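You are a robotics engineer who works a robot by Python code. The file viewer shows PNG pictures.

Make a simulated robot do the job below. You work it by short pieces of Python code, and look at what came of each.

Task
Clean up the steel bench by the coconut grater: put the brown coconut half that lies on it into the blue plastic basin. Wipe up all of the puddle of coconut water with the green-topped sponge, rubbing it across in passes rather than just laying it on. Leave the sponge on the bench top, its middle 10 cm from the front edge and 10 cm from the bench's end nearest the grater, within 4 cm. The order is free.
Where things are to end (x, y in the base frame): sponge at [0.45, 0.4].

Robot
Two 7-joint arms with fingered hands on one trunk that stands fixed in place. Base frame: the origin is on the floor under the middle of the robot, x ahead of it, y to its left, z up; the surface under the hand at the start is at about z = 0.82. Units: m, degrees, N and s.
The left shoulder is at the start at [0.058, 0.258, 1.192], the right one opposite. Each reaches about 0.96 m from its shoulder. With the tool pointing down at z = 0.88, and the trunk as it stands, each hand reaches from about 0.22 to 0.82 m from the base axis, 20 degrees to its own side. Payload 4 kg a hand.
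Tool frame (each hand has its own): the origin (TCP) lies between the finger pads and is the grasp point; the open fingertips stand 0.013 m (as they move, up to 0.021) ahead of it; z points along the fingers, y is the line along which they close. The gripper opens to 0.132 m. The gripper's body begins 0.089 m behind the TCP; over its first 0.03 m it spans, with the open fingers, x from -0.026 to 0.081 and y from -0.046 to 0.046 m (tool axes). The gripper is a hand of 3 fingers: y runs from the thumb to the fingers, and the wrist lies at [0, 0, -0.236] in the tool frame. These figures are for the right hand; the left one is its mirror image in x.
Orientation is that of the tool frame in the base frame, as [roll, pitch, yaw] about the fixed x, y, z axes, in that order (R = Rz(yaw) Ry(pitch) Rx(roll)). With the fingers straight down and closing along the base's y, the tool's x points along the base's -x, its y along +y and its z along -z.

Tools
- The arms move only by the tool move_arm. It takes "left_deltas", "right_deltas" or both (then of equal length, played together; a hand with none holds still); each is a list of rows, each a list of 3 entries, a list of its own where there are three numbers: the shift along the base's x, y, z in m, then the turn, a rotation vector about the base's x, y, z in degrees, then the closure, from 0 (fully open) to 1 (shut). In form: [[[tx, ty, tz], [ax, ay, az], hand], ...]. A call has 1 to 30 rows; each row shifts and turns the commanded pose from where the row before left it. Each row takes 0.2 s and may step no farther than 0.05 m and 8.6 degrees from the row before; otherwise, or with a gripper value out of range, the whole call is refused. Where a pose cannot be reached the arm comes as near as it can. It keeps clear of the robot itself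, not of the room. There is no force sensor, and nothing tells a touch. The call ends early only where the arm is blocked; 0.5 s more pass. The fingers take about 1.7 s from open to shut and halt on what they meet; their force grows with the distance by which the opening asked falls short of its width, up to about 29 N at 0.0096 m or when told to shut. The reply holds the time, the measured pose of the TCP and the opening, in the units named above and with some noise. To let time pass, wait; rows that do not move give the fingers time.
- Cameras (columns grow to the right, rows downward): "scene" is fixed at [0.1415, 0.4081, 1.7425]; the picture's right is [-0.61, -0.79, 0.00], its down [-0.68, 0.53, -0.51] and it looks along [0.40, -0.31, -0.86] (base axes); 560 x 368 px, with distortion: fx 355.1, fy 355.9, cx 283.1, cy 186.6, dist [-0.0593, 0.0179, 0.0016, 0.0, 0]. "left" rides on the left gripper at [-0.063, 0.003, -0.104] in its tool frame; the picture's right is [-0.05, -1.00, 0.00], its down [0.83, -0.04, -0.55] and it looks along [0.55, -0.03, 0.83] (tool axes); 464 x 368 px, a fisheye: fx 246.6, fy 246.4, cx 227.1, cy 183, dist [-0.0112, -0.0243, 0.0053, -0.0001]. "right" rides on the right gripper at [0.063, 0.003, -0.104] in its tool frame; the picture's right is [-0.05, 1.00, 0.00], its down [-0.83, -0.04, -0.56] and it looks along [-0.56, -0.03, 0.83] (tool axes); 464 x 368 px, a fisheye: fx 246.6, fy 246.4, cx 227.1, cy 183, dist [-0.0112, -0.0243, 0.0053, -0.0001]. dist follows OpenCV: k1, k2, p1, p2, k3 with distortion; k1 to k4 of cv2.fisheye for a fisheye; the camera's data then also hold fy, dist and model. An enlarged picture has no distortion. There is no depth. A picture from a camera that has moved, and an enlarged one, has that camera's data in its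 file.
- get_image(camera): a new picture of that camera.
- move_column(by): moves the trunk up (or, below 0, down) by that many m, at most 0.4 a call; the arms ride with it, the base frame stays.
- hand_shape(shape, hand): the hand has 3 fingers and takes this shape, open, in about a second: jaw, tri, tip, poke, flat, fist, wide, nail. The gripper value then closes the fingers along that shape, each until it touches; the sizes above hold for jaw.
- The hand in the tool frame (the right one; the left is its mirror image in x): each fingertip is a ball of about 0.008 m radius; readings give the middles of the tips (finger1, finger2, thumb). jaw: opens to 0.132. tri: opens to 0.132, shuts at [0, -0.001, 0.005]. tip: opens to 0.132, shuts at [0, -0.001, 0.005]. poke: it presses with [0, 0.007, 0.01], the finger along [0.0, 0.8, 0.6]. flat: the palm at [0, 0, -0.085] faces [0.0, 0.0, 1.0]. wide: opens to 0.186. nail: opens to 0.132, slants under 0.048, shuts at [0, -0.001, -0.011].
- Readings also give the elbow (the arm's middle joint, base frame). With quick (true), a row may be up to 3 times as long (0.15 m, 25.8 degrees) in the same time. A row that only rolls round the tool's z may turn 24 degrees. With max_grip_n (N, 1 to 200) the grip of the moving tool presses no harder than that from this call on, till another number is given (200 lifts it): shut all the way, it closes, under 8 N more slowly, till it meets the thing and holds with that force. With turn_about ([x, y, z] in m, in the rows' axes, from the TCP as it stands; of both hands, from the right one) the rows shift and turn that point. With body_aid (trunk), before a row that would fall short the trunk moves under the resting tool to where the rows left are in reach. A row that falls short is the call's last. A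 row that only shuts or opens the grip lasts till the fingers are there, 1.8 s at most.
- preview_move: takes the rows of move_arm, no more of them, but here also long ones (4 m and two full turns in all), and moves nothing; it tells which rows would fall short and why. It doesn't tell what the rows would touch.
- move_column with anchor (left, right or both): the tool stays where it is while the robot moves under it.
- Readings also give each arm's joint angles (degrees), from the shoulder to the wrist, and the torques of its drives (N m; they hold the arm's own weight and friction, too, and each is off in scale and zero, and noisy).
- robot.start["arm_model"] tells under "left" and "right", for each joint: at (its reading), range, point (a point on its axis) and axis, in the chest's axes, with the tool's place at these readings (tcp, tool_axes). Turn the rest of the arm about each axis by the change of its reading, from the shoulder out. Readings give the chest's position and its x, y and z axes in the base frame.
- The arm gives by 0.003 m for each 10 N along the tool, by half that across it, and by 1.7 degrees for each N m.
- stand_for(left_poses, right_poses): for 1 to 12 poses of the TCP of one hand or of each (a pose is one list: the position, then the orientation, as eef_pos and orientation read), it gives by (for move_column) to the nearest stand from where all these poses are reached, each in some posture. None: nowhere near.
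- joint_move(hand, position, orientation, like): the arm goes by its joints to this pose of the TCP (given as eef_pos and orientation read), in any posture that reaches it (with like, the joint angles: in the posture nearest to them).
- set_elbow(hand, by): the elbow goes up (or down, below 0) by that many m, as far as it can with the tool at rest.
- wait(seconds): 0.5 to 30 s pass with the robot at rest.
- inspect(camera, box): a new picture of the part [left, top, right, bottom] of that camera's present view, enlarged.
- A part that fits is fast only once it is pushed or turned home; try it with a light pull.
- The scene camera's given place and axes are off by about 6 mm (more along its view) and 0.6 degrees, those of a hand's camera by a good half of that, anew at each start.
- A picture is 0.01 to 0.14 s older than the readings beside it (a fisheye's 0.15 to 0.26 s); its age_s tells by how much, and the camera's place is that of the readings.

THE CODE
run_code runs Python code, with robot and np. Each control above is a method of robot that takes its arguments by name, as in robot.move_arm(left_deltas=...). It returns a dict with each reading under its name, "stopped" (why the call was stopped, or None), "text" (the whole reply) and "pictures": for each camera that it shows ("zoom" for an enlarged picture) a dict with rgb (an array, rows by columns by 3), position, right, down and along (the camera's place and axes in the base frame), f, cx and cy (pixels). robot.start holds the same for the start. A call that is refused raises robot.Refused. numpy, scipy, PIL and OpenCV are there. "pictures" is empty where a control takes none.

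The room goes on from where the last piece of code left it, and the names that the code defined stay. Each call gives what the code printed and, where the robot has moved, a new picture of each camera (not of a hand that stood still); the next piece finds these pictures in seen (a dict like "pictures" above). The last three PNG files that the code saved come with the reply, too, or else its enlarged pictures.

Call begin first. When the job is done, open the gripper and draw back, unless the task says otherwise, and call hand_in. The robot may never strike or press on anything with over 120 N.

Request:
begin()

```text
The code runs in /workdir/runs/start0.
clock: 0.0
left_eef_pos: [0.5136, 0.4599, 1.1972]
left_orientation: [-179.9, -0.1, -179.9]
left_finger_gap: 0.1317
left_shape: jaw
left_fingertips: [[-0.0124, 0.0744, 0.0044], [0.0124, 0.0742, 0.0047], [-0.0002, -0.0757, 0.004]]
left_joint angles: [131.3, 68.3, -96.9, 79.5, -82.1, 115.4, -77.7]
left_joint torques: [13.58, -8.52, 8.8, -2.28, 0.56, -0.01, 0.08]
left_elbow: [0.1894, 0.5612, 1.2744]
right_eef_pos: [0.5646, -0.0225, 1.12]
right_orientation: [-179.8, -0.1, -179.9]
right_finger_gap: 0.1322
right_shape: jaw
right_fingertips: [[0.0117, 0.0742, 0.0047], [-0.0119, 0.0747, 0.0048], [-0.0001, -0.0748, 0.0038]]
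right_joint angles: [97.3, 17.2, -64.3, 94.4, 90.9, -115.3, -12.8]
right_joint torques: [20.75, -0.02, 8.06, -1.1, -0.9, -0.07, 0.15]
right_elbow: [0.3897, -0.3299, 1.2008]
trunk travel left (down, up): [-0.225, 0.237]
chest position: [0.0233, 0.0023, 1.1956]
chest axes: [[0.989, 0.0001, -0.148], [-0.0004, 1.0, -0.0018], [0.148, 0.0018, 0.989]]
at 0 s; pictures: scene, right, left
```

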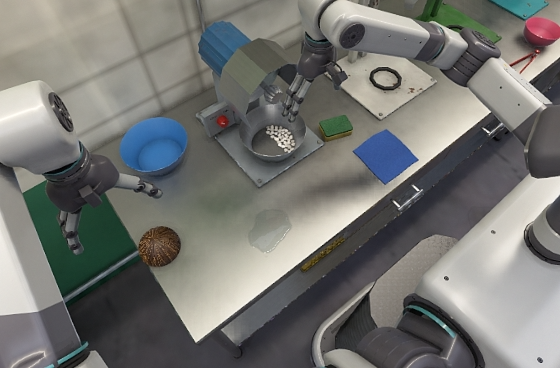

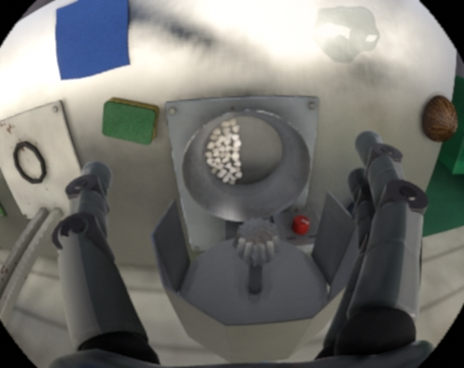

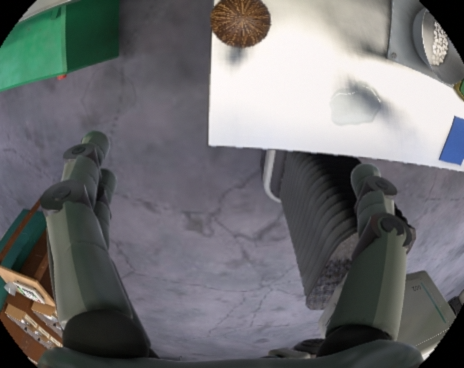

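```python
import cv2
from PIL import Image
from scipy.spatial.transform import Rotation as Rot
print(robot.start.keys())
for k,p in robot.start['pictures'].items():
    print(k,{a:(b if a!='rgb' else b.shape) for a,b in p.items()})
print(robot.start['arm_model'])
r=robot.inspect(camera='scene',box=[100,90,300,290])
z=r['pictures']['zoom'];print({a:(b if a!='rgb' else b.shape) for a,b in z.items()})
r2=robot.inspect(camera='scene',box=[240,70,440,270])
```

```text
dict_keys(['stopped', 'text', 'clock', 'left_eef_pos', 'left_orientation', 'left_finger_gap', 'left_shape', 'left_fingertips', 'left_joint angles', 'left_joint torques', 'left_elbow', 'right_eef_pos', 'right_orientation', 'right_finger_gap', 'right_shape', 'right_fingertips', 'right_joint angles', 'right_joint torques', 'right_elbow', 'trunk travel left (down, up)', 'chest position', 'chest axes', 'pictures', 'arm_model'])
scene {'position': array([0.1415, 0.4081, 1.7425]), 'right': array([-0.615 , -0.7885,  0.    ]), 'down': array([-0.6787,  0.5293, -0.5091]), 'along': array([ 0.4015, -0.3131, -0.8607]), 'f': 355.1, 'cx': 283.1, 'cy': 186.6, 'fy': 355.9, 'dist': array([-0.0593,  0.0179,  0.0016,  0.    ,  0.    ]), 'model': 'radial', 'age_s': 0.047, 'rgb': (368, 560, 3)}
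right {'position': array([ 0.5013, -0.0196,  1.2241]), 'right': array([ 0.0501,  0.9988, -0.0017]), 'down': array([ 0.8312, -0.0408,  0.5545]), 'along': array([ 0.5539, -0.0292, -0.8321]), 'f': 246.6, 'cx': 227.1, 'cy': 183.0, 'fy': 246.4, 'dist': array([-0.0112, -0.0243,  0.0053, -0.0001]), 'model': 'fisheye', 'age_s': 0.234, 'rgb': (368, 464, 3)}
left {'position': array([0.5783, 0.4631, 1.3007]), 'right': array([ 0.0526, -0.9986,  0.0019]), 'down': array([-0.8303, -0.0428,  0.5556]), 'along': array([-0.5547, -0.0308, -0.8315]), 'f': 246.6, 'cx': 227.1, 'cy': 183.0, 'fy': 246.4, 'dist': array([-0.0112, -0.0243,  0.0053, -0.0001]), 'model': 'fisheye', 'age_s': 0.197, 'rgb': (368, 464, 3)}
{'left': {'at': [131.25, 68.26, -96.86, 79.51, -82.09, 115.42, -77.65], 'range': [[-66.0, 170.0], [-23.0, 147.0], [-147.0, 147.0], [2.0, 144.0], [-164.0, 164.0], [-115.0, 115.0], [-172.0, 172.0]], 'point': [[0.0348, 0.1825, 0.0007], [0.0348, 0.2561, 0.0008], [0.063, 0.3507, 0.026], [0.1532, 0.5598, 0.1011], [0.2536, 0.5677, 0.1722], [0.4444, 0.4551, 0.3111], [0.4527, 0.4552, 0.2567]], 'axis': [[0.0003, -1.0, -0.0017], [-0.6626, -0.0015, 0.749], [-0.2772, -0.9285, -0.2471], [0.5748, 0.0458, -0.817], [-0.8075, 0.1932, -0.5573], [0.2101, 0.9771, 0.0343], [-0.1512, -0.0021, 0.9885]], 'slides': [False, False, False, False, False, False, False], 'tcp': [0.4801, 0.4556, 0.0775], 'tool_axes': [[-0.9885, -0.001, -0.1512], [-0.0013, 1.0, 0.002], [0.1512, 0.0021, -0.9885]]}, 'right': {'at': [97.3, 17.2, -64.33, 94.45, 90.89, -115.31, -12.83], 'range': [[-66.0, 170.0], [-23.0, 147.0], [-147.0, 147.0], [2.0, 144.0], [-164.0, 164.0], [-115.0, 115.0], [-172.0, 172.0]], 'point': [[0.0349, -0.1867, 0.0], [0.0349, -0.2603, -0.0001], [0.1314, -0.2904, 0.0126], [0.3631, -0.3336, 0.057], [0.4092, -0.2359, 0.1163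], [0.5057, -0.0273, 0.2411], [0.514, -0.0272, 0.1867]], 'axis': [[0.0003, -1.0, -0.0017], [0.1313, 0.0018, -0.9913], [0.9471, -0.2957, 0.1249], [-0.2453, -0.4154, 0.876], [0.1331, 0.8806, 0.4548], [0.964, -0.2216, 0.147], [0.1513, 0.0023, -0.9885]], 'slides': [False, False, False, False, False, False, False], 'tcp': [0.5414, -0.0268, 0.0074], 'tool_axes': [[-0.9885, -0.0004, -0.1513], [-0.0008, 1.0, 0.0022], [0.1513, 0.0023, -0.9885]]}}
{'position': array([0.1415, 0.4081, 1.7425]), 'right': array([-0.615 , -0.7885,  0.    ]), 'down': array([-0.6787,  0.5293, -0.5091]), 'along': array([ 0.4015, -0.3131, -0.8607]), 'f': 644.4, 'cx': 433.9, 'cy': 178.7, 'age_s': 0.047, 'rgb': (369, 560, 3)}
at 0 s; pictures: 002_zoom.png, 003_zoom.png
```

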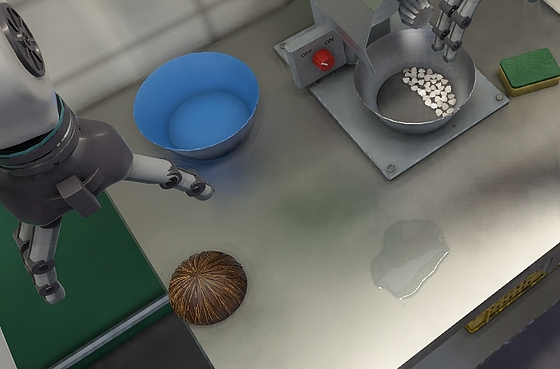

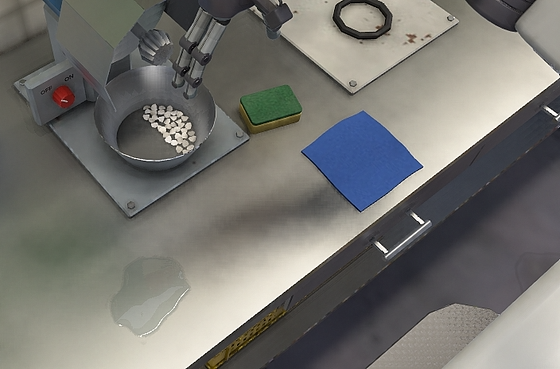

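```python
def K(p): return np.array([[p['f'],0,p['cx']],[0,p.get('fy',p['f']),p['cy']],[0,0,1.]])
def Rc(p): return np.stack([p['right'],p['down'],p['along']],1)
def ray(p,uv):
    uv=np.array(uv,float).reshape(-1,1,2)
    m=p.get('model')
    if m=='fisheye': n=cv2.fisheye.undistortPoints(uv,K(p),np.array(p['dist'],float))
    elif m is not None: n=cv2.undistortPoints(uv,K(p),np.array(p['dist'],float))
    else: n=cv2.undistortPoints(uv,K(p),None)
    n=n.reshape(-1,2)
    d=np.c_[n,np.ones(len(n))]@Rc(p).T
    return d/np.linalg.norm(d,axis=1)[:,None]
def bp(p,uv,z=0.82):
    d=ray(p,uv); t=(z-p['position'][2])/d[:,2]
    return p['position']+d*t[:,None]
def proj(p,X):
    X=np.array(X,float).reshape(-1,3); c=(X-p['position'])@Rc(p)
    m=p.get('model')
    if m=='fisheye':
        r=np.hypot(c[:,0],c[:,1]); th=np.arctan2(r,c[:,2]); k=p['dist']
        td=th*(1+k[0]*th**2+k[1]*th**4+k[2]*th**6+k[3]*th**8)
        s=td/np.maximum(r,1e-9)
        return np.c_[p['f']*c[:,0]*s+p['cx'],p['fy']*c[:,1]*s+p['cy']]
    d=np.array(p['dist'],float) if m else np.zeros(5)
    return cv2.projectPoints(c,np.zeros(3),np.zeros(3),K(p),d)[0].reshape(-1,2)
def tri(obs):
    A=np.zeros((3,3));b=np.zeros(3)
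    for p,uv in obs:
        d=ray(p,uv)[0];M=np.eye(3)-np.outer(d,d);A+=M;b+=M@p['position']
    X=np.linalg.solve(A,b)
    return X,[float(np.linalg.norm(np.cross(X-p['position'],ray(p,uv)[0]))) for p,uv in obs]
def ortho(p,x0,x1,y0,y1,z=0.82,res=0.001,grid=0.05,name=None):
    # top view: up = +x, left = +y
    xs=np.arange(x1,x0,-res); ys=np.arange(y1,y0,-res)
    X,Y=np.meshgrid(xs,ys,indexing='ij')
    uv=proj(p,np.c_[X.ravel(),Y.ravel(),np.full(X.size,z)]).astype(np.float32)
    im=cv2.remap(np.ascontiguousarray(p['rgb']).astype(np.uint8),uv[:,0].reshape(X.shape),uv[:,1].reshape(X.shape),cv2.INTER_CUBIC)
    if grid:
        for x in np.arange(np.ceil(x0/grid)*grid,x1,grid):
            r=int(round((x1-x)/res)); cv2.line(im,(0,r),(8,r),(255,0,0),1); cv2.putText(im,'%.2f'%x,(10,r+4),0,0.35,(255,0,0),1)
            for y in np.arange(np.ceil(y0/grid)*grid,y1,grid):
                c=int(round((y1-y)/res)); cv2.drawMarker(im,(c,r),(255,0,0),cv2.MARKER_CROSS,4,1)
        for y in np.arange(np.ceil(y0/grid)*grid,y1,grid):
            c=int(round((y1-y)/res)); cv2.putText(im,'%.2f'%y,(c-12,10),0,0.35,(255,0,0),1)
    if name: Image.fromarray(im).save(name)
    return im
np.set_printoptions(precision=4,suppress=True)
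S=robot.start['pictures']
ortho(S['scene'],0.28,1.0,-0.45,0.6,name='o1.png')
ortho(S['right'],0.28,1.0,-0.45,0.6,name='o2.png')
ortho(S['left'],0.28,1.0,-0.45,0.6,name='o3.png');
print(tri([(S['scene'],(196,342)),(S['left'],(209,145))]))
```

```text
(array([0.3563, 0.4976, 0.828 ]), [0.008773405442710824, 0.008773405442711057])
at 0 s; pictures: o1.png, o2.png, o3.png
```

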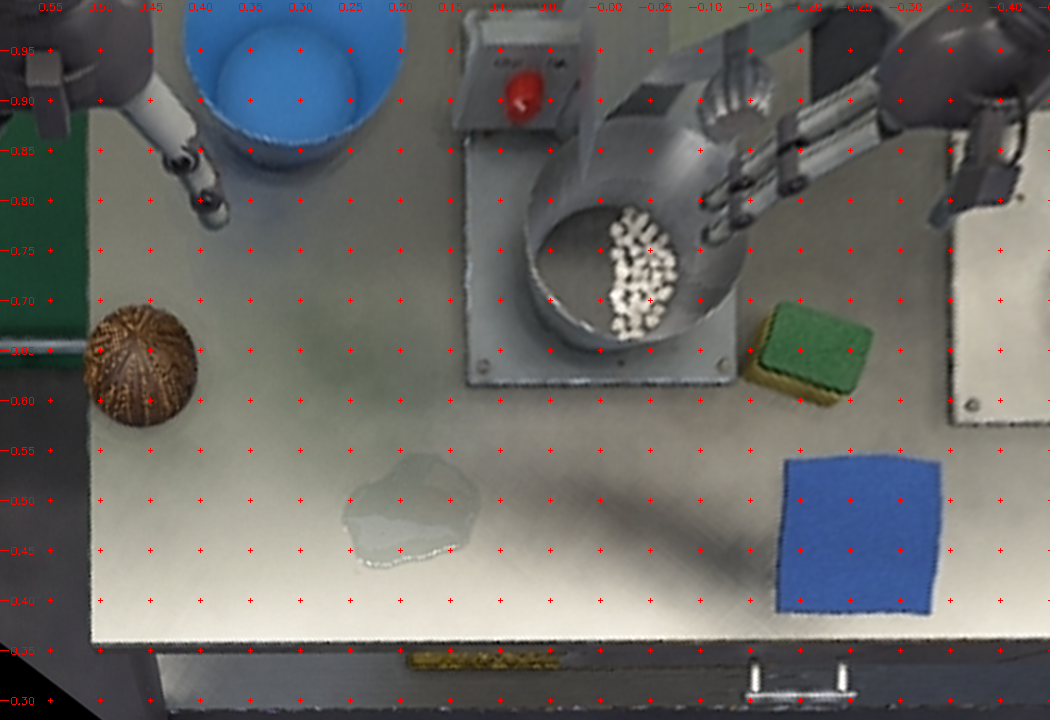

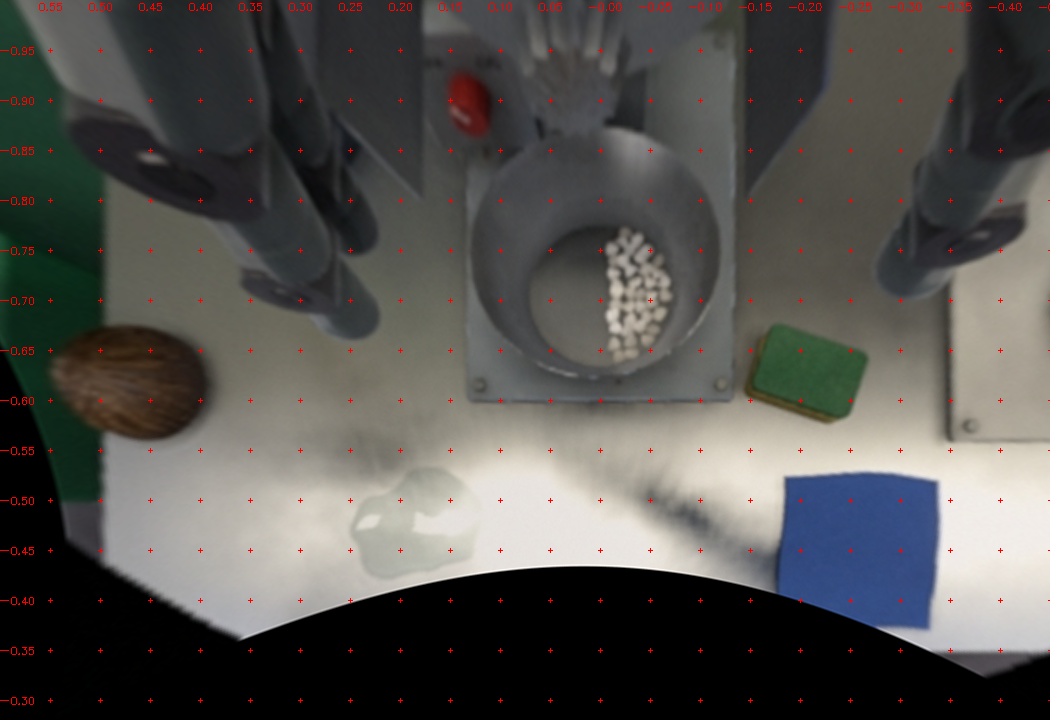

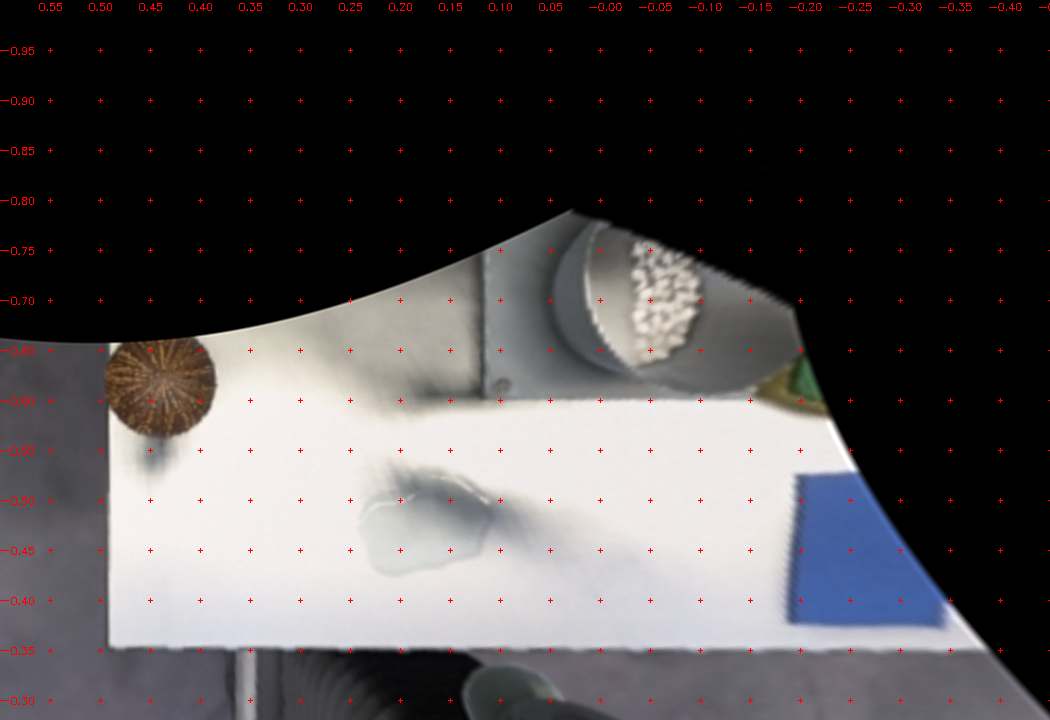

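```python
zc=robot.inspect(camera='scene',box=[120,215,205,275])['pictures']['zoom']
zb=robot.inspect(camera='scene',box=[100,105,210,185])['pictures']['zoom']
zs=robot.inspect(camera='scene',box=[295,100,375,155])['pictures']['zoom']
```

```text
at 0 s; pictures: 004_zoom.png, 005_zoom.png, 006_zoom.png
```

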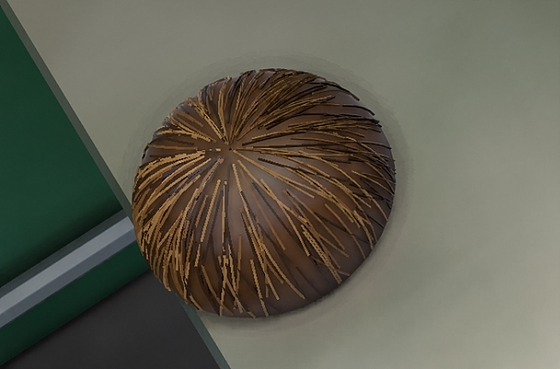

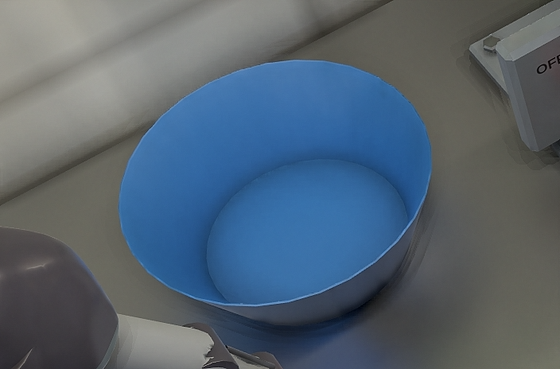

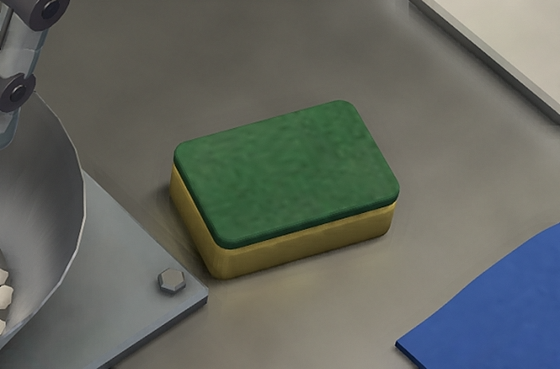

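```python
st=robot.start
def Rm(o): return Rot.from_euler('xyz',o,degrees=True)
def pose(h,s=None):
    s=s or st
    return np.array(s[h+'_eef_pos']),Rm(s[h+'_orientation'])
def down(yaw=0,pitch=0,roll=0):
    # tool down, closing along y, turned by yaw about base z; pitch>0 leans the fingertips ahead (+x)
    return Rot.from_euler('y',-pitch,degrees=True)*Rot.from_euler('x',roll,degrees=True)*Rot.from_euler('z',yaw,degrees=True)*Rm([180,0,180])
grip={'left':0.0,'right':0.0}
def rows_to(p0,R0,p1,R1,g,step=0.035,astep=7):
    d=np.array(p1)-p0; rv=(R1*R0.inv()).as_rotvec(degrees=True)
    n=max(1,int(np.ceil(max(np.linalg.norm(d)/step,np.linalg.norm(rv)/astep))))
    return [[(d/n).tolist(),(rv/n).tolist(),float(g)] for _ in range(n)]
def show(h):
    print(h,'pos',st[h+'_eef_pos'],'ori',st[h+'_orientation'],'gap',st[h+'_finger_gap'],'q',st[h+'_joint angles'],'tq',st[h+'_joint torques'],'elbow',st[h+'_elbow'],'stopped',st['stopped'],'t',st['clock'])
def run(h,rows,**kw):
    global st
    for i in range(0,len(rows),30):
        st=robot.move_arm(**{h+'_deltas':rows[i:i+30]},**kw)
        if st['stopped']: print('STOPPED',st['stopped'],st['text']);break
    grip[h]=rows[-1][2]
    return st
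def go(h,p,R=None,g=None,step=0.035,astep=7,**kw):
    p0,R0=pose(h); R=R0 if R is None else R; g=grip[h] if g is None else g
    run(h,rows_to(p0,R0,p,R,g,step,astep),**kw); show(h); return st
def prev(h,wps,g=0):
    p0,R0=pose(h); rows=[]
    for p,R in wps:
        rows.append([(np.array(p)-p0).tolist(),(R*R0.inv()).as_rotvec(degrees=True).tolist(),g]);p0,R0=np.array(p),R
    r=robot.preview_move(**{h+'_deltas':rows}); print(r['text']); return r
def P6(p,R): return list(map(float,p))+R.as_euler('xyz',degrees=True).tolist()
prev('left',[([0.62,0.447,1.0],down()),([0.62,0.447,0.835],down()),([0.62,0.447,1.0],down()),([0.88,0.31,1.0],down()),([0.88,0.31,0.85],down())])
print(robot.stand_for(left_poses=[P6([0.62,0.447,0.835],down()),P6([0.88,0.31,0.85],down()),P6([0.88,0.31,0.97],down())])['text'])
print(robot.stand_for(left_poses=[P6([0.62,0.447,0.835],down()),P6([0.88,0.31,0.85],down(0,15)),P6([0.88,0.31,0.97],down(0,15))])['text'])
print(robot.stand_for(right_poses=[P6([0.62,-0.2,0.835],down(75)),P6([0.48,0.28,0.84],down(90)),P6([0.45,0.4,0.84],down(90))])['text'])
print(robot.stand_for(right_poses=[P6([0.62,-0.2,0.835],down(-15)),P6([0.48,0.28,0.84],down(0)),P6([0.45,0.4,0.84],down(0))])['text'])
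# basin circles
rim=[(120,205),(135,155),(175,105),(240,70),(310,60),(380,80),(420,120),(431,165),(415,220),(370,270),(300,297),(240,305),(170,288),(130,248)]
bot=[(207,250),(220,208),(265,172),(325,159),(380,175),(405,205),(215,285)]
def circ(X):
    A=np.c_[2*X[:,0],2*X[:,1],np.ones(len(X))];s=np.linalg.lstsq(A,(X[:,:2]**2).sum(1),rcond=None)[0]
    r=np.sqrt(s[2]+s[0]**2+s[1]**2);return s[:2],r,np.std(np.hypot(*(X[:,:2]-s[:2]).T))
print(circ(bp(zb,bot,0.823)))
for z in (0.88,0.89,0.9,0.91,0.92): print(z,circ(bp(zb,rim,z)))
```

```text
left hand would fall short: row 4, 5 (row 4: joint 4 at its end (1 is at the shoulder); short by 0.128 m and 0.0 degrees; no clear posture reaches the last pose from here; with body_aid the robot looks for a place from which the rows are in reach)
left fingertips at the last pose, as now bent (base frame): [[0.892, 0.383, 0.847], [0.868, 0.383, 0.847], [0.88, 0.234, 0.848]]
by: None
by: None
by: None
by: None
(array([0.9017, 0.3137]), np.float64(0.06943766700058715), np.float64(0.000696133937606505))
0.88 (array([0.9107, 0.3122]), np.float64(0.10311660537799712), np.float64(0.0011129298718615605))
0.89 (array([0.9018, 0.3133]), np.float64(0.10192105053303652), np.float64(0.0011000263371153398))
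0.9 (array([0.8929, 0.3144]), np.float64(0.10072549568806637), np.float64(0.001087122802369109))
0.91 (array([0.884 , 0.3155]), np.float64(0.09952994084310976), np.float64(0.0010742192676228828))
0.92 (array([0.875 , 0.3166]), np.float64(0.09833438599814588), np.float64(0.001061315732876683))
at 0 s; pictures: scene
```

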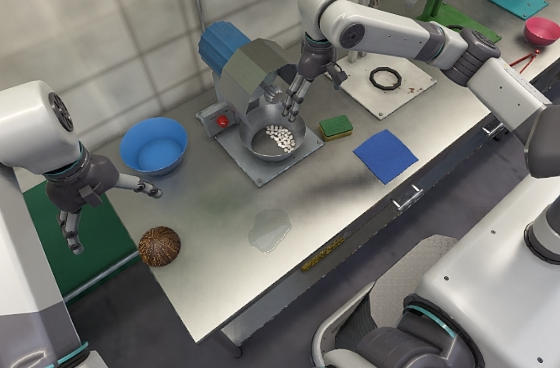

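```python
def sf(h,ps):
    r=robot.stand_for(**{h+'_poses':[P6(p,R) for p,R in ps]}); return r['text']
print(sf('left',[([0.62,0.447,0.835],down())]))
for pit in (0,10,20,30,40,50):
    print(pit,sf('left',[([0.885,0.31,0.85],down(0,pit))]),'|',sf('left',[([0.885,0.31,0.93],down(0,pit))]))
print(sf('right',[([0.62,-0.2,0.835],down(75))]),sf('right',[([0.62,-0.2,0.835],down(-15))]))
for yaw in (0,45,90,135):
    print(yaw,sf('right',[([0.48,0.28,0.84],down(yaw))]),sf('right',[([0.45,0.4,0.84],down(yaw))]))
```

```text
by: -0.1
0 by: None | by: None
10 by: None | by: None
20 by: -0.2 | by: -0.2
30 by: -0.2 | by: -0.2
40 by: -0.2 | by: -0.2
50 by: -0.2 | by: -0.2
by: 0.0 by: 0.0
0 by: -0.1 by: None
45 by: -0.1 by: None
90 by: -0.1 by: None
135 by: -0.1 by: None
at 0 s; pictures: scene
```

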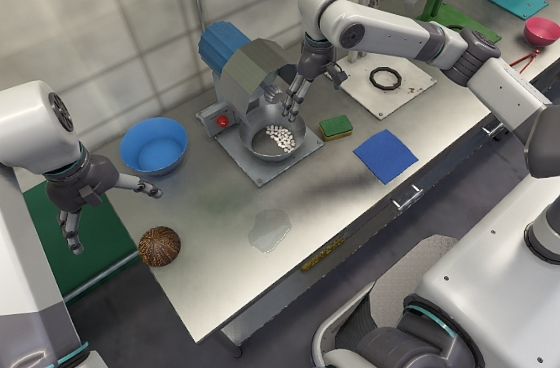

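```python
print(sf('left',[([0.625,-0.2,0.84],down(-105))]),sf('left',[([0.625,-0.2,0.84],down(-15))]),sf('left',[([0.625,-0.2,0.84],down(75))]))
go('right',[0.52,-0.2,1.10],down())
go('right',[0.54,-0.2,1.0],down())
A1=st['pictures']
go('left',[0.66,0.447,1.05],down())
A2=st['pictures']
```

```text
by: None by: None by: None
right pos [0.5176, -0.2007, 1.0999] ori [-180.0, 0.1, -180.0] gap 0.1322 q [106.7, 50.4, -77.4, 116.5, 103.7, -104.3, -21.6] tq [17.1, -0.93, 8.43, -3.44, -0.9, -0.11, 0.1] elbow [0.292, -0.4997, 1.2389] stopped None t 2.3
right pos [0.5419, -0.1998, 1.0018] ori [-180.0, 0.0, -180.0] gap 0.1322 q [98.9, 50.4, -83.8, 116.2, 93.3, -95.7, -24.1] tq [17.28, -0.23, 8.69, -1.87, -1.07, 0.03, 0.11] elbow [0.2974, -0.5002, 1.1962] stopped None t 3.4
left pos [0.6569, 0.4455, 1.0497] ori [-179.9, -0.1, -179.9] gap 0.1317 q [112.4, 52.0, -99.4, 56.6, -83.7, 96.2, -85.6] tq [20.49, -2.89, 8.15, -2.81, 0.61, 0.11, 0.11] elbow [0.2842, 0.5046, 1.2477] stopped None t 5.7
at 6 s; pictures: scene, right, left
```

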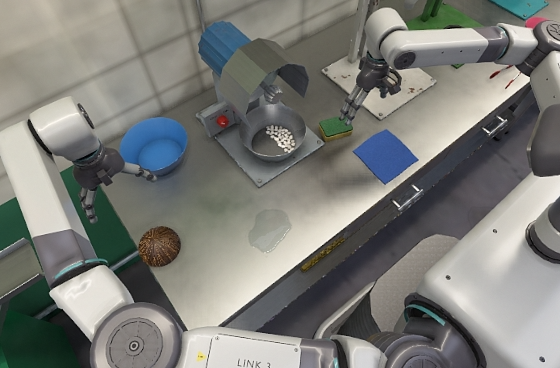

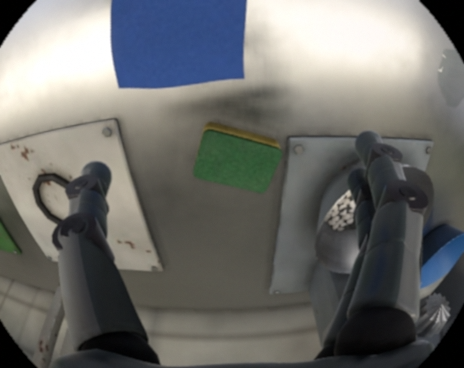

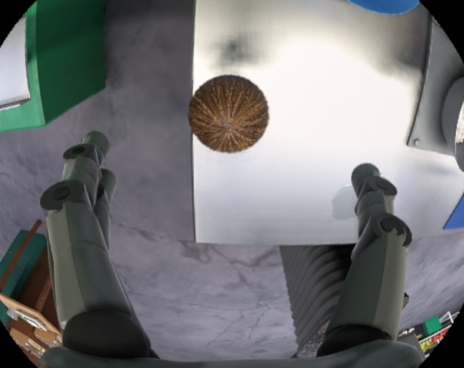

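```python
zr=robot.inspect(camera='right',box=[170,100,320,210])['pictures']['zoom']
zl=robot.inspect(camera='left',box=[165,60,295,165])['pictures']['zoom']
L1=seen['left'];R1=seen['right']
print(tri([(S['left'],(209,145)),(L1,(195.5,242))]))
print(tri([(S['right'],(60.5,79.5)),(R1,(119,87.5))]),tri([(S['right'],(130,64)),(R1,(244,78))]))
print(tri([(S['right'],(171.5,110.5)),(R1,(299,149))]))
```

```text
(array([0.3557, 0.4901, 0.8242]), [0.001099925153681049, 0.0010999251536808806])
(array([ 0.5178, -0.3197,  0.8428]), [0.00011943944599358643, 0.00011943944599369657]) (array([ 0.5233, -0.1792,  0.8316]), [0.00039856171926757483, 0.00039856171926764427])
(array([ 0.6087, -0.1153,  0.8439]), [0.0006224568274317622, 0.0006224568274318475])
at 6 s; pictures: 044_zoom.png, 045_zoom.png
```

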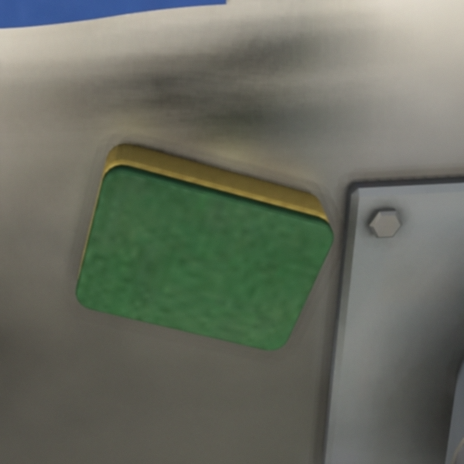

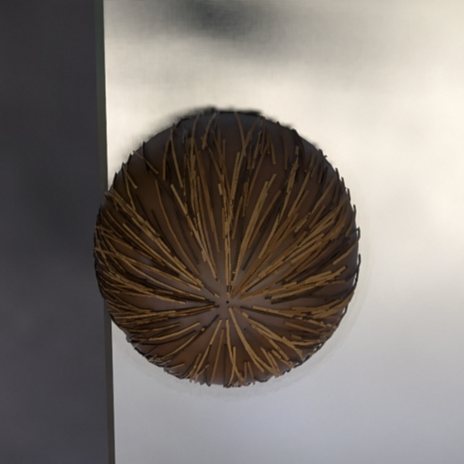

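```python
print('apex',tri([(zl,(227,302)),(zc,(231,149))]),tri([(zl,(227,302)),(S['left'],(241,17))]))
base=[(227,110),(170,124),(125,166),(100,215),(290,130),(335,175),(356,230),(350,280)]
for z in (0.82,0.825): print(circ(bp(zl,base,z)))
print(circ(bp(zc,[(396,170),(385,230),(350,277),(300,307),(250,317),(200,309),(380,125)],0.82)))
top=[(108,162),(337,221),(284,354),(71,303)]
for z in (0.85,0.855,0.86):
    X=bp(zr,top,z);print(z,X[:,:2],X.mean(0),np.linalg.norm(X-np.roll(X,1,0),axis=1))
print('bottom',bp(zr,[(113,140),(322,195)],0.82))
print('scene top',bp(zs,[(168,146),(347,96),(405,199),(221,254)],0.852))
print(tri([(zr,(108,162)),(zs,(405,199))]),tri([(zr,(337,221)),(zs,(221,254))]))
ortho(L1,0.3,0.8,0.0,0.55,name='o1.png');ortho(R1,0.4,0.8,-0.45,0.15,name='o2.png');
```

```text
apex (array([0.6194, 0.4491, 0.8917]), [0.008530646746053331, 0.008530646746053219]) (array([0.6178, 0.4414, 0.8852]), [0.0009902353848414423, 0.0009902353848415101])
(array([0.615 , 0.4399]), np.float64(0.055495738642413944), np.float64(0.0006052610879616831))
(array([0.6166, 0.44  ]), np.float64(0.05466570964686567), np.float64(0.0005962084243667021))
(array([0.6274, 0.4584]), np.float64(0.05635200202991297), np.float64(0.00024613689894883984))
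0.85 [[ 0.5748 -0.225 ]
 [ 0.6041 -0.1361]
 [ 0.6692 -0.1549]
 [ 0.6371 -0.2474]] [ 0.6213 -0.1908  0.85  ] [0.0661 0.0935 0.0677 0.0979]
0.855 [[ 0.5729 -0.2244]
 [ 0.6017 -0.1373]
 [ 0.6655 -0.1557]
 [ 0.6339 -0.2464]] [ 0.6185 -0.1909  0.855 ] [0.0649 0.0917 0.0664 0.096 ]
0.86 [[ 0.571  -0.2238]
 [ 0.5992 -0.1385]
 [ 0.6617 -0.1565]
 [ 0.6308 -0.2454]] [ 0.6157 -0.191   0.86  ] [0.0636 0.0899 0.0651 0.0941]
bottom [[ 0.5767 -0.2253  0.82  ]
 [ 0.606  -0.1367  0.82  ]]
scene top [[ 0.6808 -0.1593  0.852 ]
 [ 0.6504 -0.2512  0.852 ]
 [ 0.5846 -0.2281  0.852 ]
 [ 0.6142 -0.1352  0.852 ]]
(array([ 0.5765, -0.2234,  0.8582]), [0.004601173983554703, 0.004601173983554812]) (array([ 0.6098, -0.1354,  0.8498]), [0.004983395486763864, 0.004983395486764034])
at 6 s; pictures: o1.png, o2.png
```

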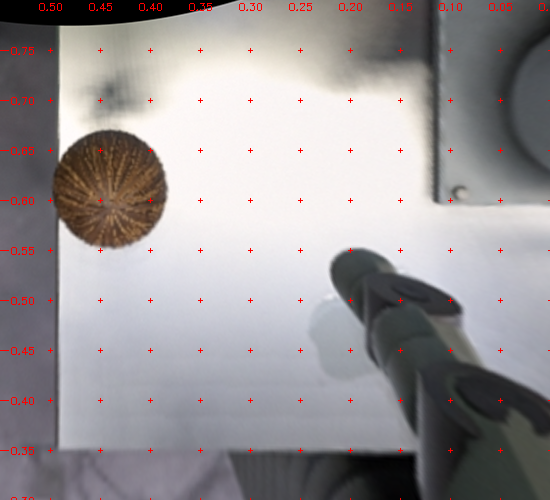

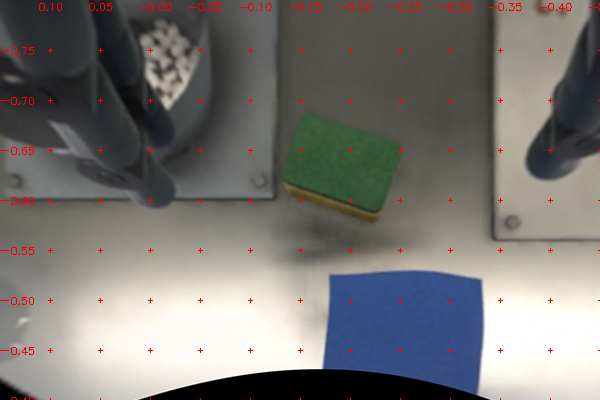

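```python
go('left',[0.59,0.443,0.97],down(0,20))
go('right',[0.52,-0.22,0.96],down())
st=robot.move_column(by=-0.1,anchor='both');print(st['text'])
```

```text
left pos [0.5895, 0.4444, 0.9737] ori [180.0, 20.3, 180.0] gap 0.1317 q [107.3, 78.2, -98.9, 95.3, -94.4, 70.4, -72.1] tq [13.14, -2.43, 10.24, -1.84, 0.62, -0.14, -0.05] elbow [0.1558, 0.5837, 1.2041] stopped None t 7.4
right pos [0.5211, -0.2217, 0.9598] ori [179.9, 0.1, -180.0] gap 0.1322 q [96.6, 56.1, -87.3, 121.8, 89.7, -91.3, -24.4] tq [16.19, -0.14, 8.49, -1.88, -0.95, -0.13, 0.12] elbow [0.2733, -0.5236, 1.1868] stopped None t 8.4
clock: 10.6
left_eef_pos: [0.5885, 0.4455, 0.9755]
left_orientation: [180.0, 20.3, 180.0]
left_finger_gap: 0.1317
left_shape: jaw
left_fingertips: [[-0.0124, 0.0744, 0.0044], [0.0124, 0.0742, 0.0047], [-0.0002, -0.0757, 0.004]]
left_joint angles: [130.0, 82.9, -95.7, 101.0, -90.3, 86.9, -72.0]
left_joint torques: [11.49, -6.39, 9.52, -2.08, 0.4, -0.33, 0.14]
left_elbow: [0.1731, 0.5915, 1.0954]
right_eef_pos: [0.5183, -0.2209, 0.9607]
right_orientation: [179.9, 0.1, -180.0]
right_finger_gap: 0.1322
right_shape: jaw
right_fingertips: [[0.0117, 0.0742, 0.0047], [-0.0119, 0.0747, 0.0048], [-0.0001, -0.0748, 0.0038]]
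right_joint angles: [113.0, 58.6, -75.2, 127.4, 104.7, -103.5, -19.0]
right_joint torques: [14.85, -1.36, 7.59, -3.99, -1.09, 0.02, 0.09]
right_elbow: [0.3036, -0.5312, 1.1036]
trunk travel left (down, up): [-0.125, 0.337]
chest position: [0.072, 0.0001, 1.0828]
chest axes: [[0.9562, -0.0002, -0.2928], [0.0, 1.0, -0.0008], [0.2928, 0.0007, 0.9562]]
at 11 s; pictures: scene, right, left
```

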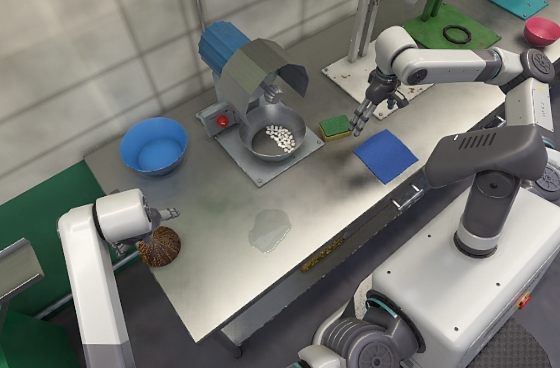

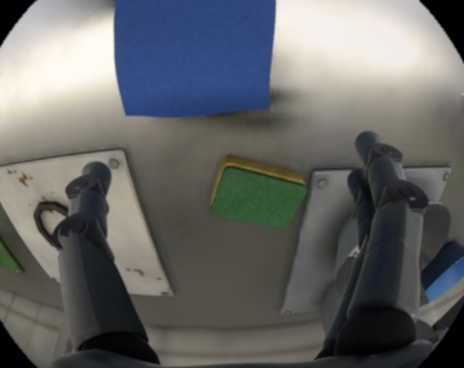

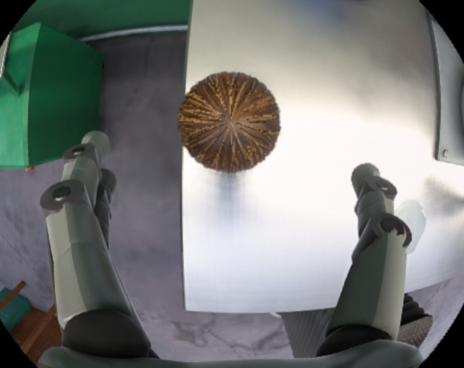

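```python
L2=seen['left'];R2=seen['right']
st=robot.move_column(by=-0.1,anchor='both');print(st['text'])
for pit in (15,20,25,30):
    print(pit);prev('left',[([0.616,0.443,0.835],down(0,pit)),([0.616,0.443,0.94],down(0,pit)),([0.888,0.31,0.94],down(0,pit)),([0.888,0.31,0.84],down(0,pit))])
```

```text
clock: 12.9
left_eef_pos: [0.5882, 0.4455, 0.975]
left_orientation: [180.0, 20.3, 180.0]
left_finger_gap: 0.1317
left_shape: jaw
left_fingertips: [[-0.0124, 0.0744, 0.0044], [0.0124, 0.0742, 0.0047], [-0.0002, -0.0757, 0.004]]
left_joint angles: [142.4, 81.4, -78.0, 99.4, -86.6, 106.1, -71.5]
left_joint torques: [9.7, -7.47, 7.66, -3.48, 0.38, -0.2, -0.04]
left_elbow: [0.229, 0.5905, 0.9893]
right_eef_pos: [0.5186, -0.2221, 0.9609]
right_orientation: [179.9, 0.1, -180.0]
right_finger_gap: 0.1322
right_shape: jaw
right_fingertips: [[0.0117, 0.0742, 0.0047], [-0.0119, 0.0747, 0.0048], [-0.0001, -0.0748, 0.0038]]
right_joint angles: [134.8, 56.6, -64.1, 124.9, 123.4, -115.4, -11.7]
right_joint torques: [13.09, -2.43, 6.06, -5.84, -0.97, -0.02, 0.08]
right_elbow: [0.3546, -0.5254, 1.0237]
trunk travel left (down, up): [-0.025, 0.437]
chest position: [0.1293, -0.0, 0.9639]
chest axes: [[0.8857, -0.0003, -0.4643], [0.0, 1.0, -0.0007], [0.4643, 0.0007, 0.8857]]
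15
every row is in reach
left fingertips at the last pose, as now bent (base frame): [[0.903, 0.383, 0.837], [0.879, 0.383, 0.831], [0.891, 0.234, 0.835]]
20
every row is in reach
left fingertips at the last pose, as now bent (base frame): [[0.903, 0.383, 0.838], [0.88, 0.383, 0.83], [0.891, 0.234, 0.835]]
25
every row is in reach
left fingertips at the last pose, as now bent (base frame): [[0.903, 0.383, 0.84], [0.881, 0.383, 0.829], [0.891, 0.234, 0.835]]
30
every row is in reach
left fingertips at the last pose, as now bent (base frame): [[0.903, 0.383, 0.841], [0.882, 0.383, 0.829], [0.892, 0.234, 0.835]]
at 13 s; pictures: scene
```

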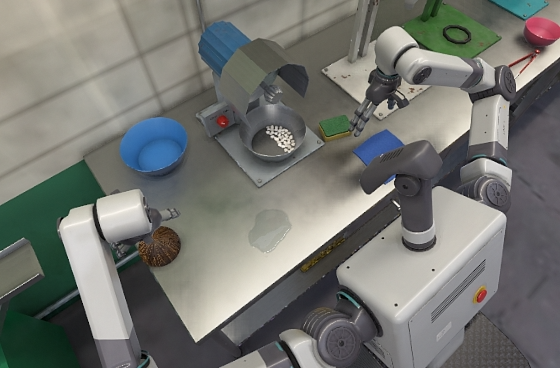

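```python
print(circ(bp(L2,[(230,71),(280,122),(230,172),(180,122),(265,86),(195,86)],0.82)))
print(tri([(zl,(227,302)),(L2,(229,121))]))
go('left',[0.87,0.32,0.99],down(0,18))
st=robot.wait(seconds=0.5);show('left')
```

```text
(array([0.6181, 0.4404]), np.float64(0.05663120103201065), np.float64(0.0005865288510646787))
(array([0.6172, 0.4419, 0.8839]), [0.0015295561672244839, 0.0015295561672244195])
left pos [0.8727, 0.3198, 0.9903] ori [179.7, 18.1, 179.7] gap 0.1317 q [138.3, 25.7, -80.6, 29.7, -98.1, 97.2, -86.6] tq [22.83, -2.26, 4.69, 0.16, 0.39, -0.24, 0.17] elbow [0.455, 0.3758, 1.0653] stopped None t 15.2
left pos [0.8731, 0.3193, 0.9915] ori [179.8, 17.9, 179.7] gap 0.1317 q [138.4, 25.5, -80.6, 29.4, -98.1, 97.4, -86.7] tq [23.55, -1.96, 4.41, 0.25, 0.54, -0.33, 0.1] elbow [0.4552, 0.3745, 1.0675] stopped None t 15.7
at 16 s; pictures: scene, left
```

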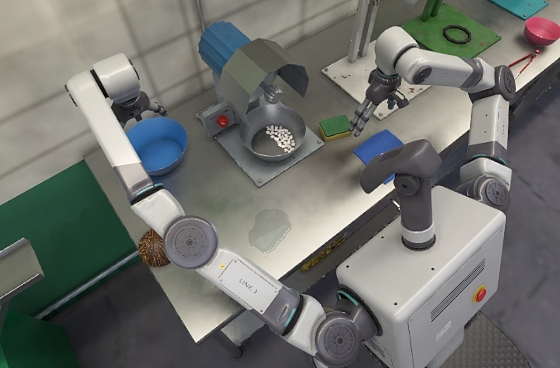

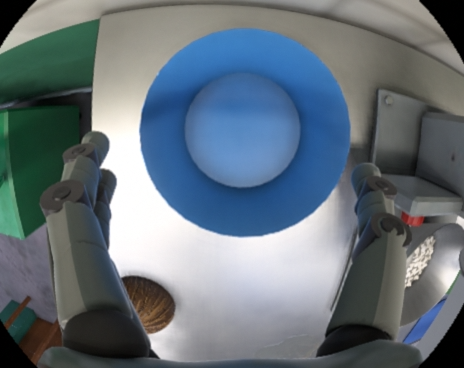

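```python
L3=seen['left']
print(circ(bp(L3,[(243,72),(300,130),(243,187),(185,130)],0.823)))
for z in (0.885,0.89,0.9): print(circ(bp(L3,[(245,28),(351,132),(245,237),(140,132)],z)))
go('left',[0.612,0.443,0.96],down(0,18))
go('left',[0.612,0.443,0.90],down(0,18),step=0.02)
st=robot.wait(seconds=0.5);show('left')
```

```text
(array([0.8853, 0.2987]), np.float64(0.06852133400172479), np.float64(0.0003051186320111829))
(array([0.8844, 0.2975]), np.float64(0.10333285148971871), np.float64(0.0001078150466257074))
(array([0.8848, 0.298 ]), np.float64(0.10103554487589426), np.float64(0.00010541809138723133))
(array([0.8855, 0.2991]), np.float64(0.0964409316482536), np.float64(0.0001006241809103307))
left pos [0.6104, 0.4425, 0.9572] ori [-179.8, 18.0, -179.7] gap 0.1317 q [134.2, 78.8, -73.6, 96.6, -88.4, 105.2, -71.7] tq [11.08, -5.15, 7.9, -2.68, 0.48, -0.13, 0.14] elbow [0.2458, 0.5878, 0.9876] stopped None t 18.0
left pos [0.6117, 0.4426, 0.9008] ori [179.7, 18.1, 179.9] gap 0.1317 q [128.6, 83.0, -75.2, 101.8, -89.4, 98.1, -71.4] tq [10.23, -3.14, 8.69, -2.27, 0.49, -0.33, 0.03] elbow [0.2277, 0.5919, 0.9734] stopped None t 18.9
left pos [0.6118, 0.4424, 0.9011] ori [179.7, 18.1, 179.9] gap 0.1317 q [128.6, 83.0, -75.2, 101.8, -89.3, 98.1, -71.4] tq [11.7, -3.65, 9.12, -2.99, 0.47, -0.17, 0.04] elbow [0.2277, 0.5919, 0.9734] stopped None t 19.4
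at 19 s; pictures: scene, left
```

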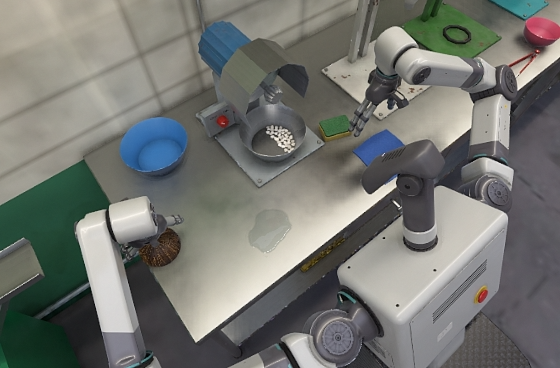

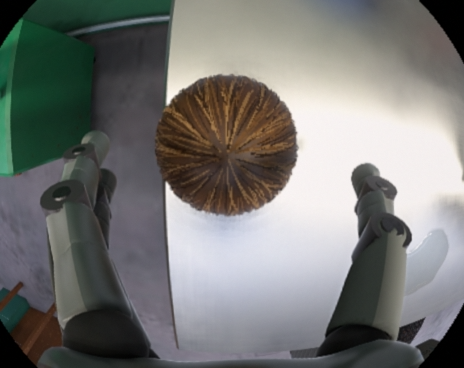

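```python
L4=seen['left']
print(circ(bp(L4,[(228,74),(297,144),(228,215),(156,144)],0.83)))
print(tri([(zl,(227,302)),(L2,(229,121)),(L4,(227,153))]))
p,R=pose('left')
print(proj(L4,p+R.apply(np.array(st['left_fingertips']))))
go('left',[0.616,0.443,0.85],down(0,18),step=0.015)
for i in range(4):
    run('left',[[[0,0,-0.0025],[0,0,0],0]]);show('left')
```

```text
(array([0.6159, 0.4403]), np.float64(0.05612054126329414), np.float64(0.0003878955680047819))
(array([0.618 , 0.4416, 0.8841]), [0.0013343963041335934, 0.0020276790674454734, 0.0015307369879620375])
[[ 86.4598 144.7729]
 [ 96.2312 182.8589]
 [357.0384 175.9253]]
left pos [0.6182, 0.4424, 0.8492] ori [-179.9, 17.8, 179.8] gap 0.1317 q [123.4, 85.1, -77.2, 104.0, -90.6, 91.3, -71.3] tq [11.21, -1.94, 9.87, -2.08, 0.45, -0.12, -0.02] elbow [0.2186, 0.5953, 0.9627] stopped None t 20.6
left pos [0.6173, 0.4425, 0.8467] ori [-179.9, 17.8, 179.8] gap 0.1317 q [123.1, 85.4, -77.3, 104.2, -90.6, 90.9, -71.4] tq [10.36, -2.39, 9.44, -2.55, 0.55, -0.1, 0.1] elbow [0.2152, 0.5931, 0.9659] stopped None t 21.3
left pos [0.6168, 0.4432, 0.8454] ori [-179.9, 17.8, 179.8] gap 0.1317 q [122.9, 85.5, -77.4, 104.3, -90.7, 90.7, -71.4] tq [10.38, -1.45, 9.02, -2.12, 0.51, -0.22, 0.02] elbow [0.2124, 0.5921, 0.9631] stopped None t 21.8
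left pos [0.6141, 0.4441, 0.8419] ori [-179.9, 17.8, 179.8] gap 0.1317 q [122.6, 85.8, -77.5, 104.5, -90.8, 90.3, -71.5] tq [9.99, -0.94, 8.85, -1.68, 0.5, -0.26, 0.09] elbow [0.2145, 0.5952, 0.9631] stopped None t 22.4
left pos [0.6155, 0.4428, 0.8391] ori [-179.9, 17.8, 179.8] gap 0.1317 q [122.3, 85.9, -77.6, 104.8, -90.9, 89.9, -71.3] tq [10.24, -0.8, 9.85, -1.92, 0.47, -0.32, 0.05] elbow [0.214, 0.5948, 0.9635] stopped None t 22.9
at 23 s; pictures: scene, left
```

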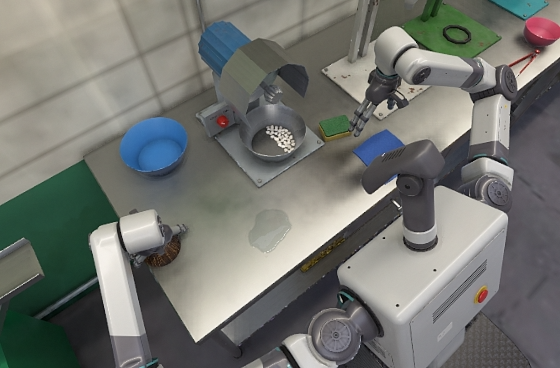

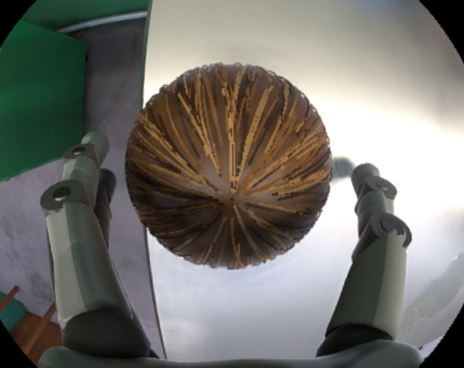

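```python
run('left',[[[0.001,0.003,0],[0,0,0],0]])
run('left',[[[0,0,0],[0,0,0],0.1]]);show('left');print(st['left_fingertips'])
run('left',[[[0,0,0],[0,0,0],0.4],[[0,0,0],[0,0,0],0.4]],max_grip_n=20);show('left');print(st['left_fingertips'])
```

```text
left pos [0.6161, 0.4471, 0.8394] ori [-179.9, 17.8, 179.8] gap 0.1169 q [122.3, 86.1, -77.5, 104.4, -90.8, 89.9, -71.9] tq [11.0, -1.4, 9.4, -2.16, 0.55, -0.11, 0.09] elbow [0.2125, 0.5926, 0.9657] stopped None t 24.9
[[-0.0126, 0.0673, 0.0063], [0.0117, 0.0677, 0.0062], [0.0006, -0.0682, 0.0048]]
left pos [0.616, 0.4473, 0.8395] ori [-179.8, 17.8, 179.7] gap 0.0881 q [122.3, 86.1, -77.5, 104.4, -90.8, 89.9, -72.0] tq [10.42, -2.37, 8.93, -1.62, 0.63, -0.1, 0.21] elbow [0.2125, 0.5926, 0.9657] stopped None t 26.4
[[-0.0127, 0.0475, 0.0057], [0.0112, 0.0538, 0.0055], [0.0003, -0.0551, 0.0044]]
at 26 s; pictures: scene, left
```

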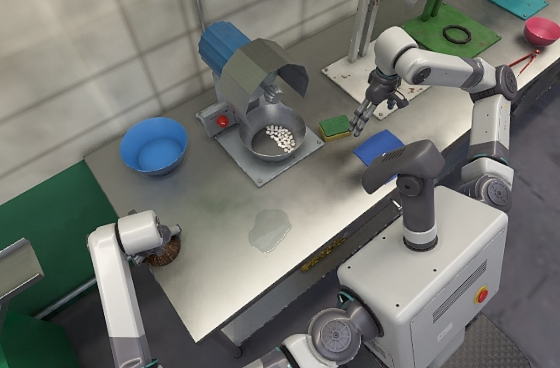

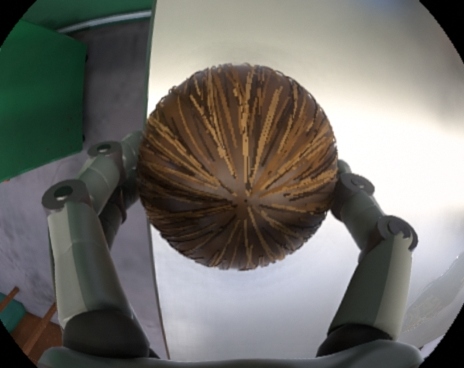

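```python
st=robot.wait(seconds=0.5);show('left');print(st['left_fingertips'])
z1=robot.inspect(camera='left',box=[80,40,400,300])['pictures']['zoom']
z2=robot.inspect(camera='scene',box=[110,210,200,280])['pictures']['zoom']
```

```text
left pos [0.6161, 0.4473, 0.8394] ori [-179.9, 17.8, 179.7] gap 0.0866 q [122.3, 86.1, -77.5, 104.4, -90.8, 89.9, -71.9] tq [10.49, -2.04, 8.9, -1.42, 0.66, -0.24, 0.11] elbow [0.2125, 0.5926, 0.9657] stopped None t 26.9
[[-0.0127, 0.0475, 0.0057], [0.0112, 0.0538, 0.0055], [0.0003, -0.0551, 0.0044]]
at 27 s; pictures: scene, 074_zoom.png, 075_zoom.png
```

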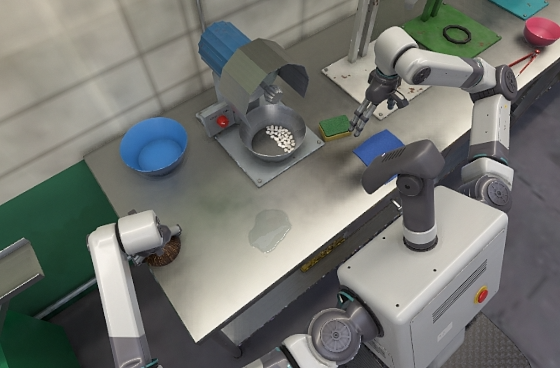

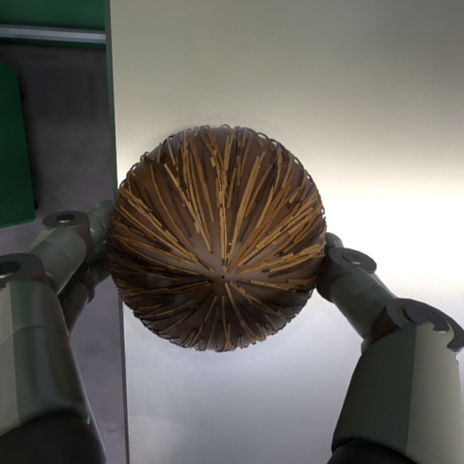

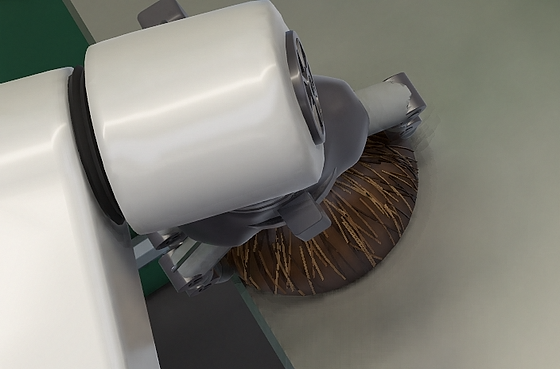

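```python
run('left',[[[0,0,0],[0,0,0],0.6],[[0,0,0],[0,0,0],0.6]],max_grip_n=20);show('left');print(st['left_fingertips'])
B0=robot.get_image(camera='left')['pictures']['left']
run('left',[[[0,0,0.005],[0,0,0],0.6]]*3);show('left');print(st['left_fingertips'])
B1=robot.get_image(camera='left')['pictures']['left']
Image.fromarray(np.hstack([B0['rgb'],B1['rgb']]).astype(np.uint8)).save('c.png')
```

```text
left pos [0.616, 0.4473, 0.8395] ori [-179.9, 17.8, 179.7] gap 0.0866 q [122.3, 86.1, -77.5, 104.4, -90.8, 89.9, -71.9] tq [9.79, -2.23, 9.1, -1.96, 0.71, -0.15, 0.11] elbow [0.2125, 0.5926, 0.9657] stopped None t 27.4
[[-0.0127, 0.0475, 0.0057], [0.0112, 0.0538, 0.0055], [0.0003, -0.0551, 0.0044]]
left pos [0.6164, 0.4474, 0.8559] ori [-179.9, 17.8, 179.8] gap 0.0867 q [123.2, 85.2, -76.1, 103.4, -90.4, 92.1, -72.1] tq [11.63, -2.25, 10.48, -2.29, 0.55, -0.37, 0.05] elbow [0.2134, 0.5937, 0.9653] stopped None t 28.5
[[-0.0127, 0.0475, 0.0057], [0.0112, 0.0538, 0.0055], [0.0003, -0.0551, 0.0044]]
at 28 s; pictures: scene, left, c.png
```

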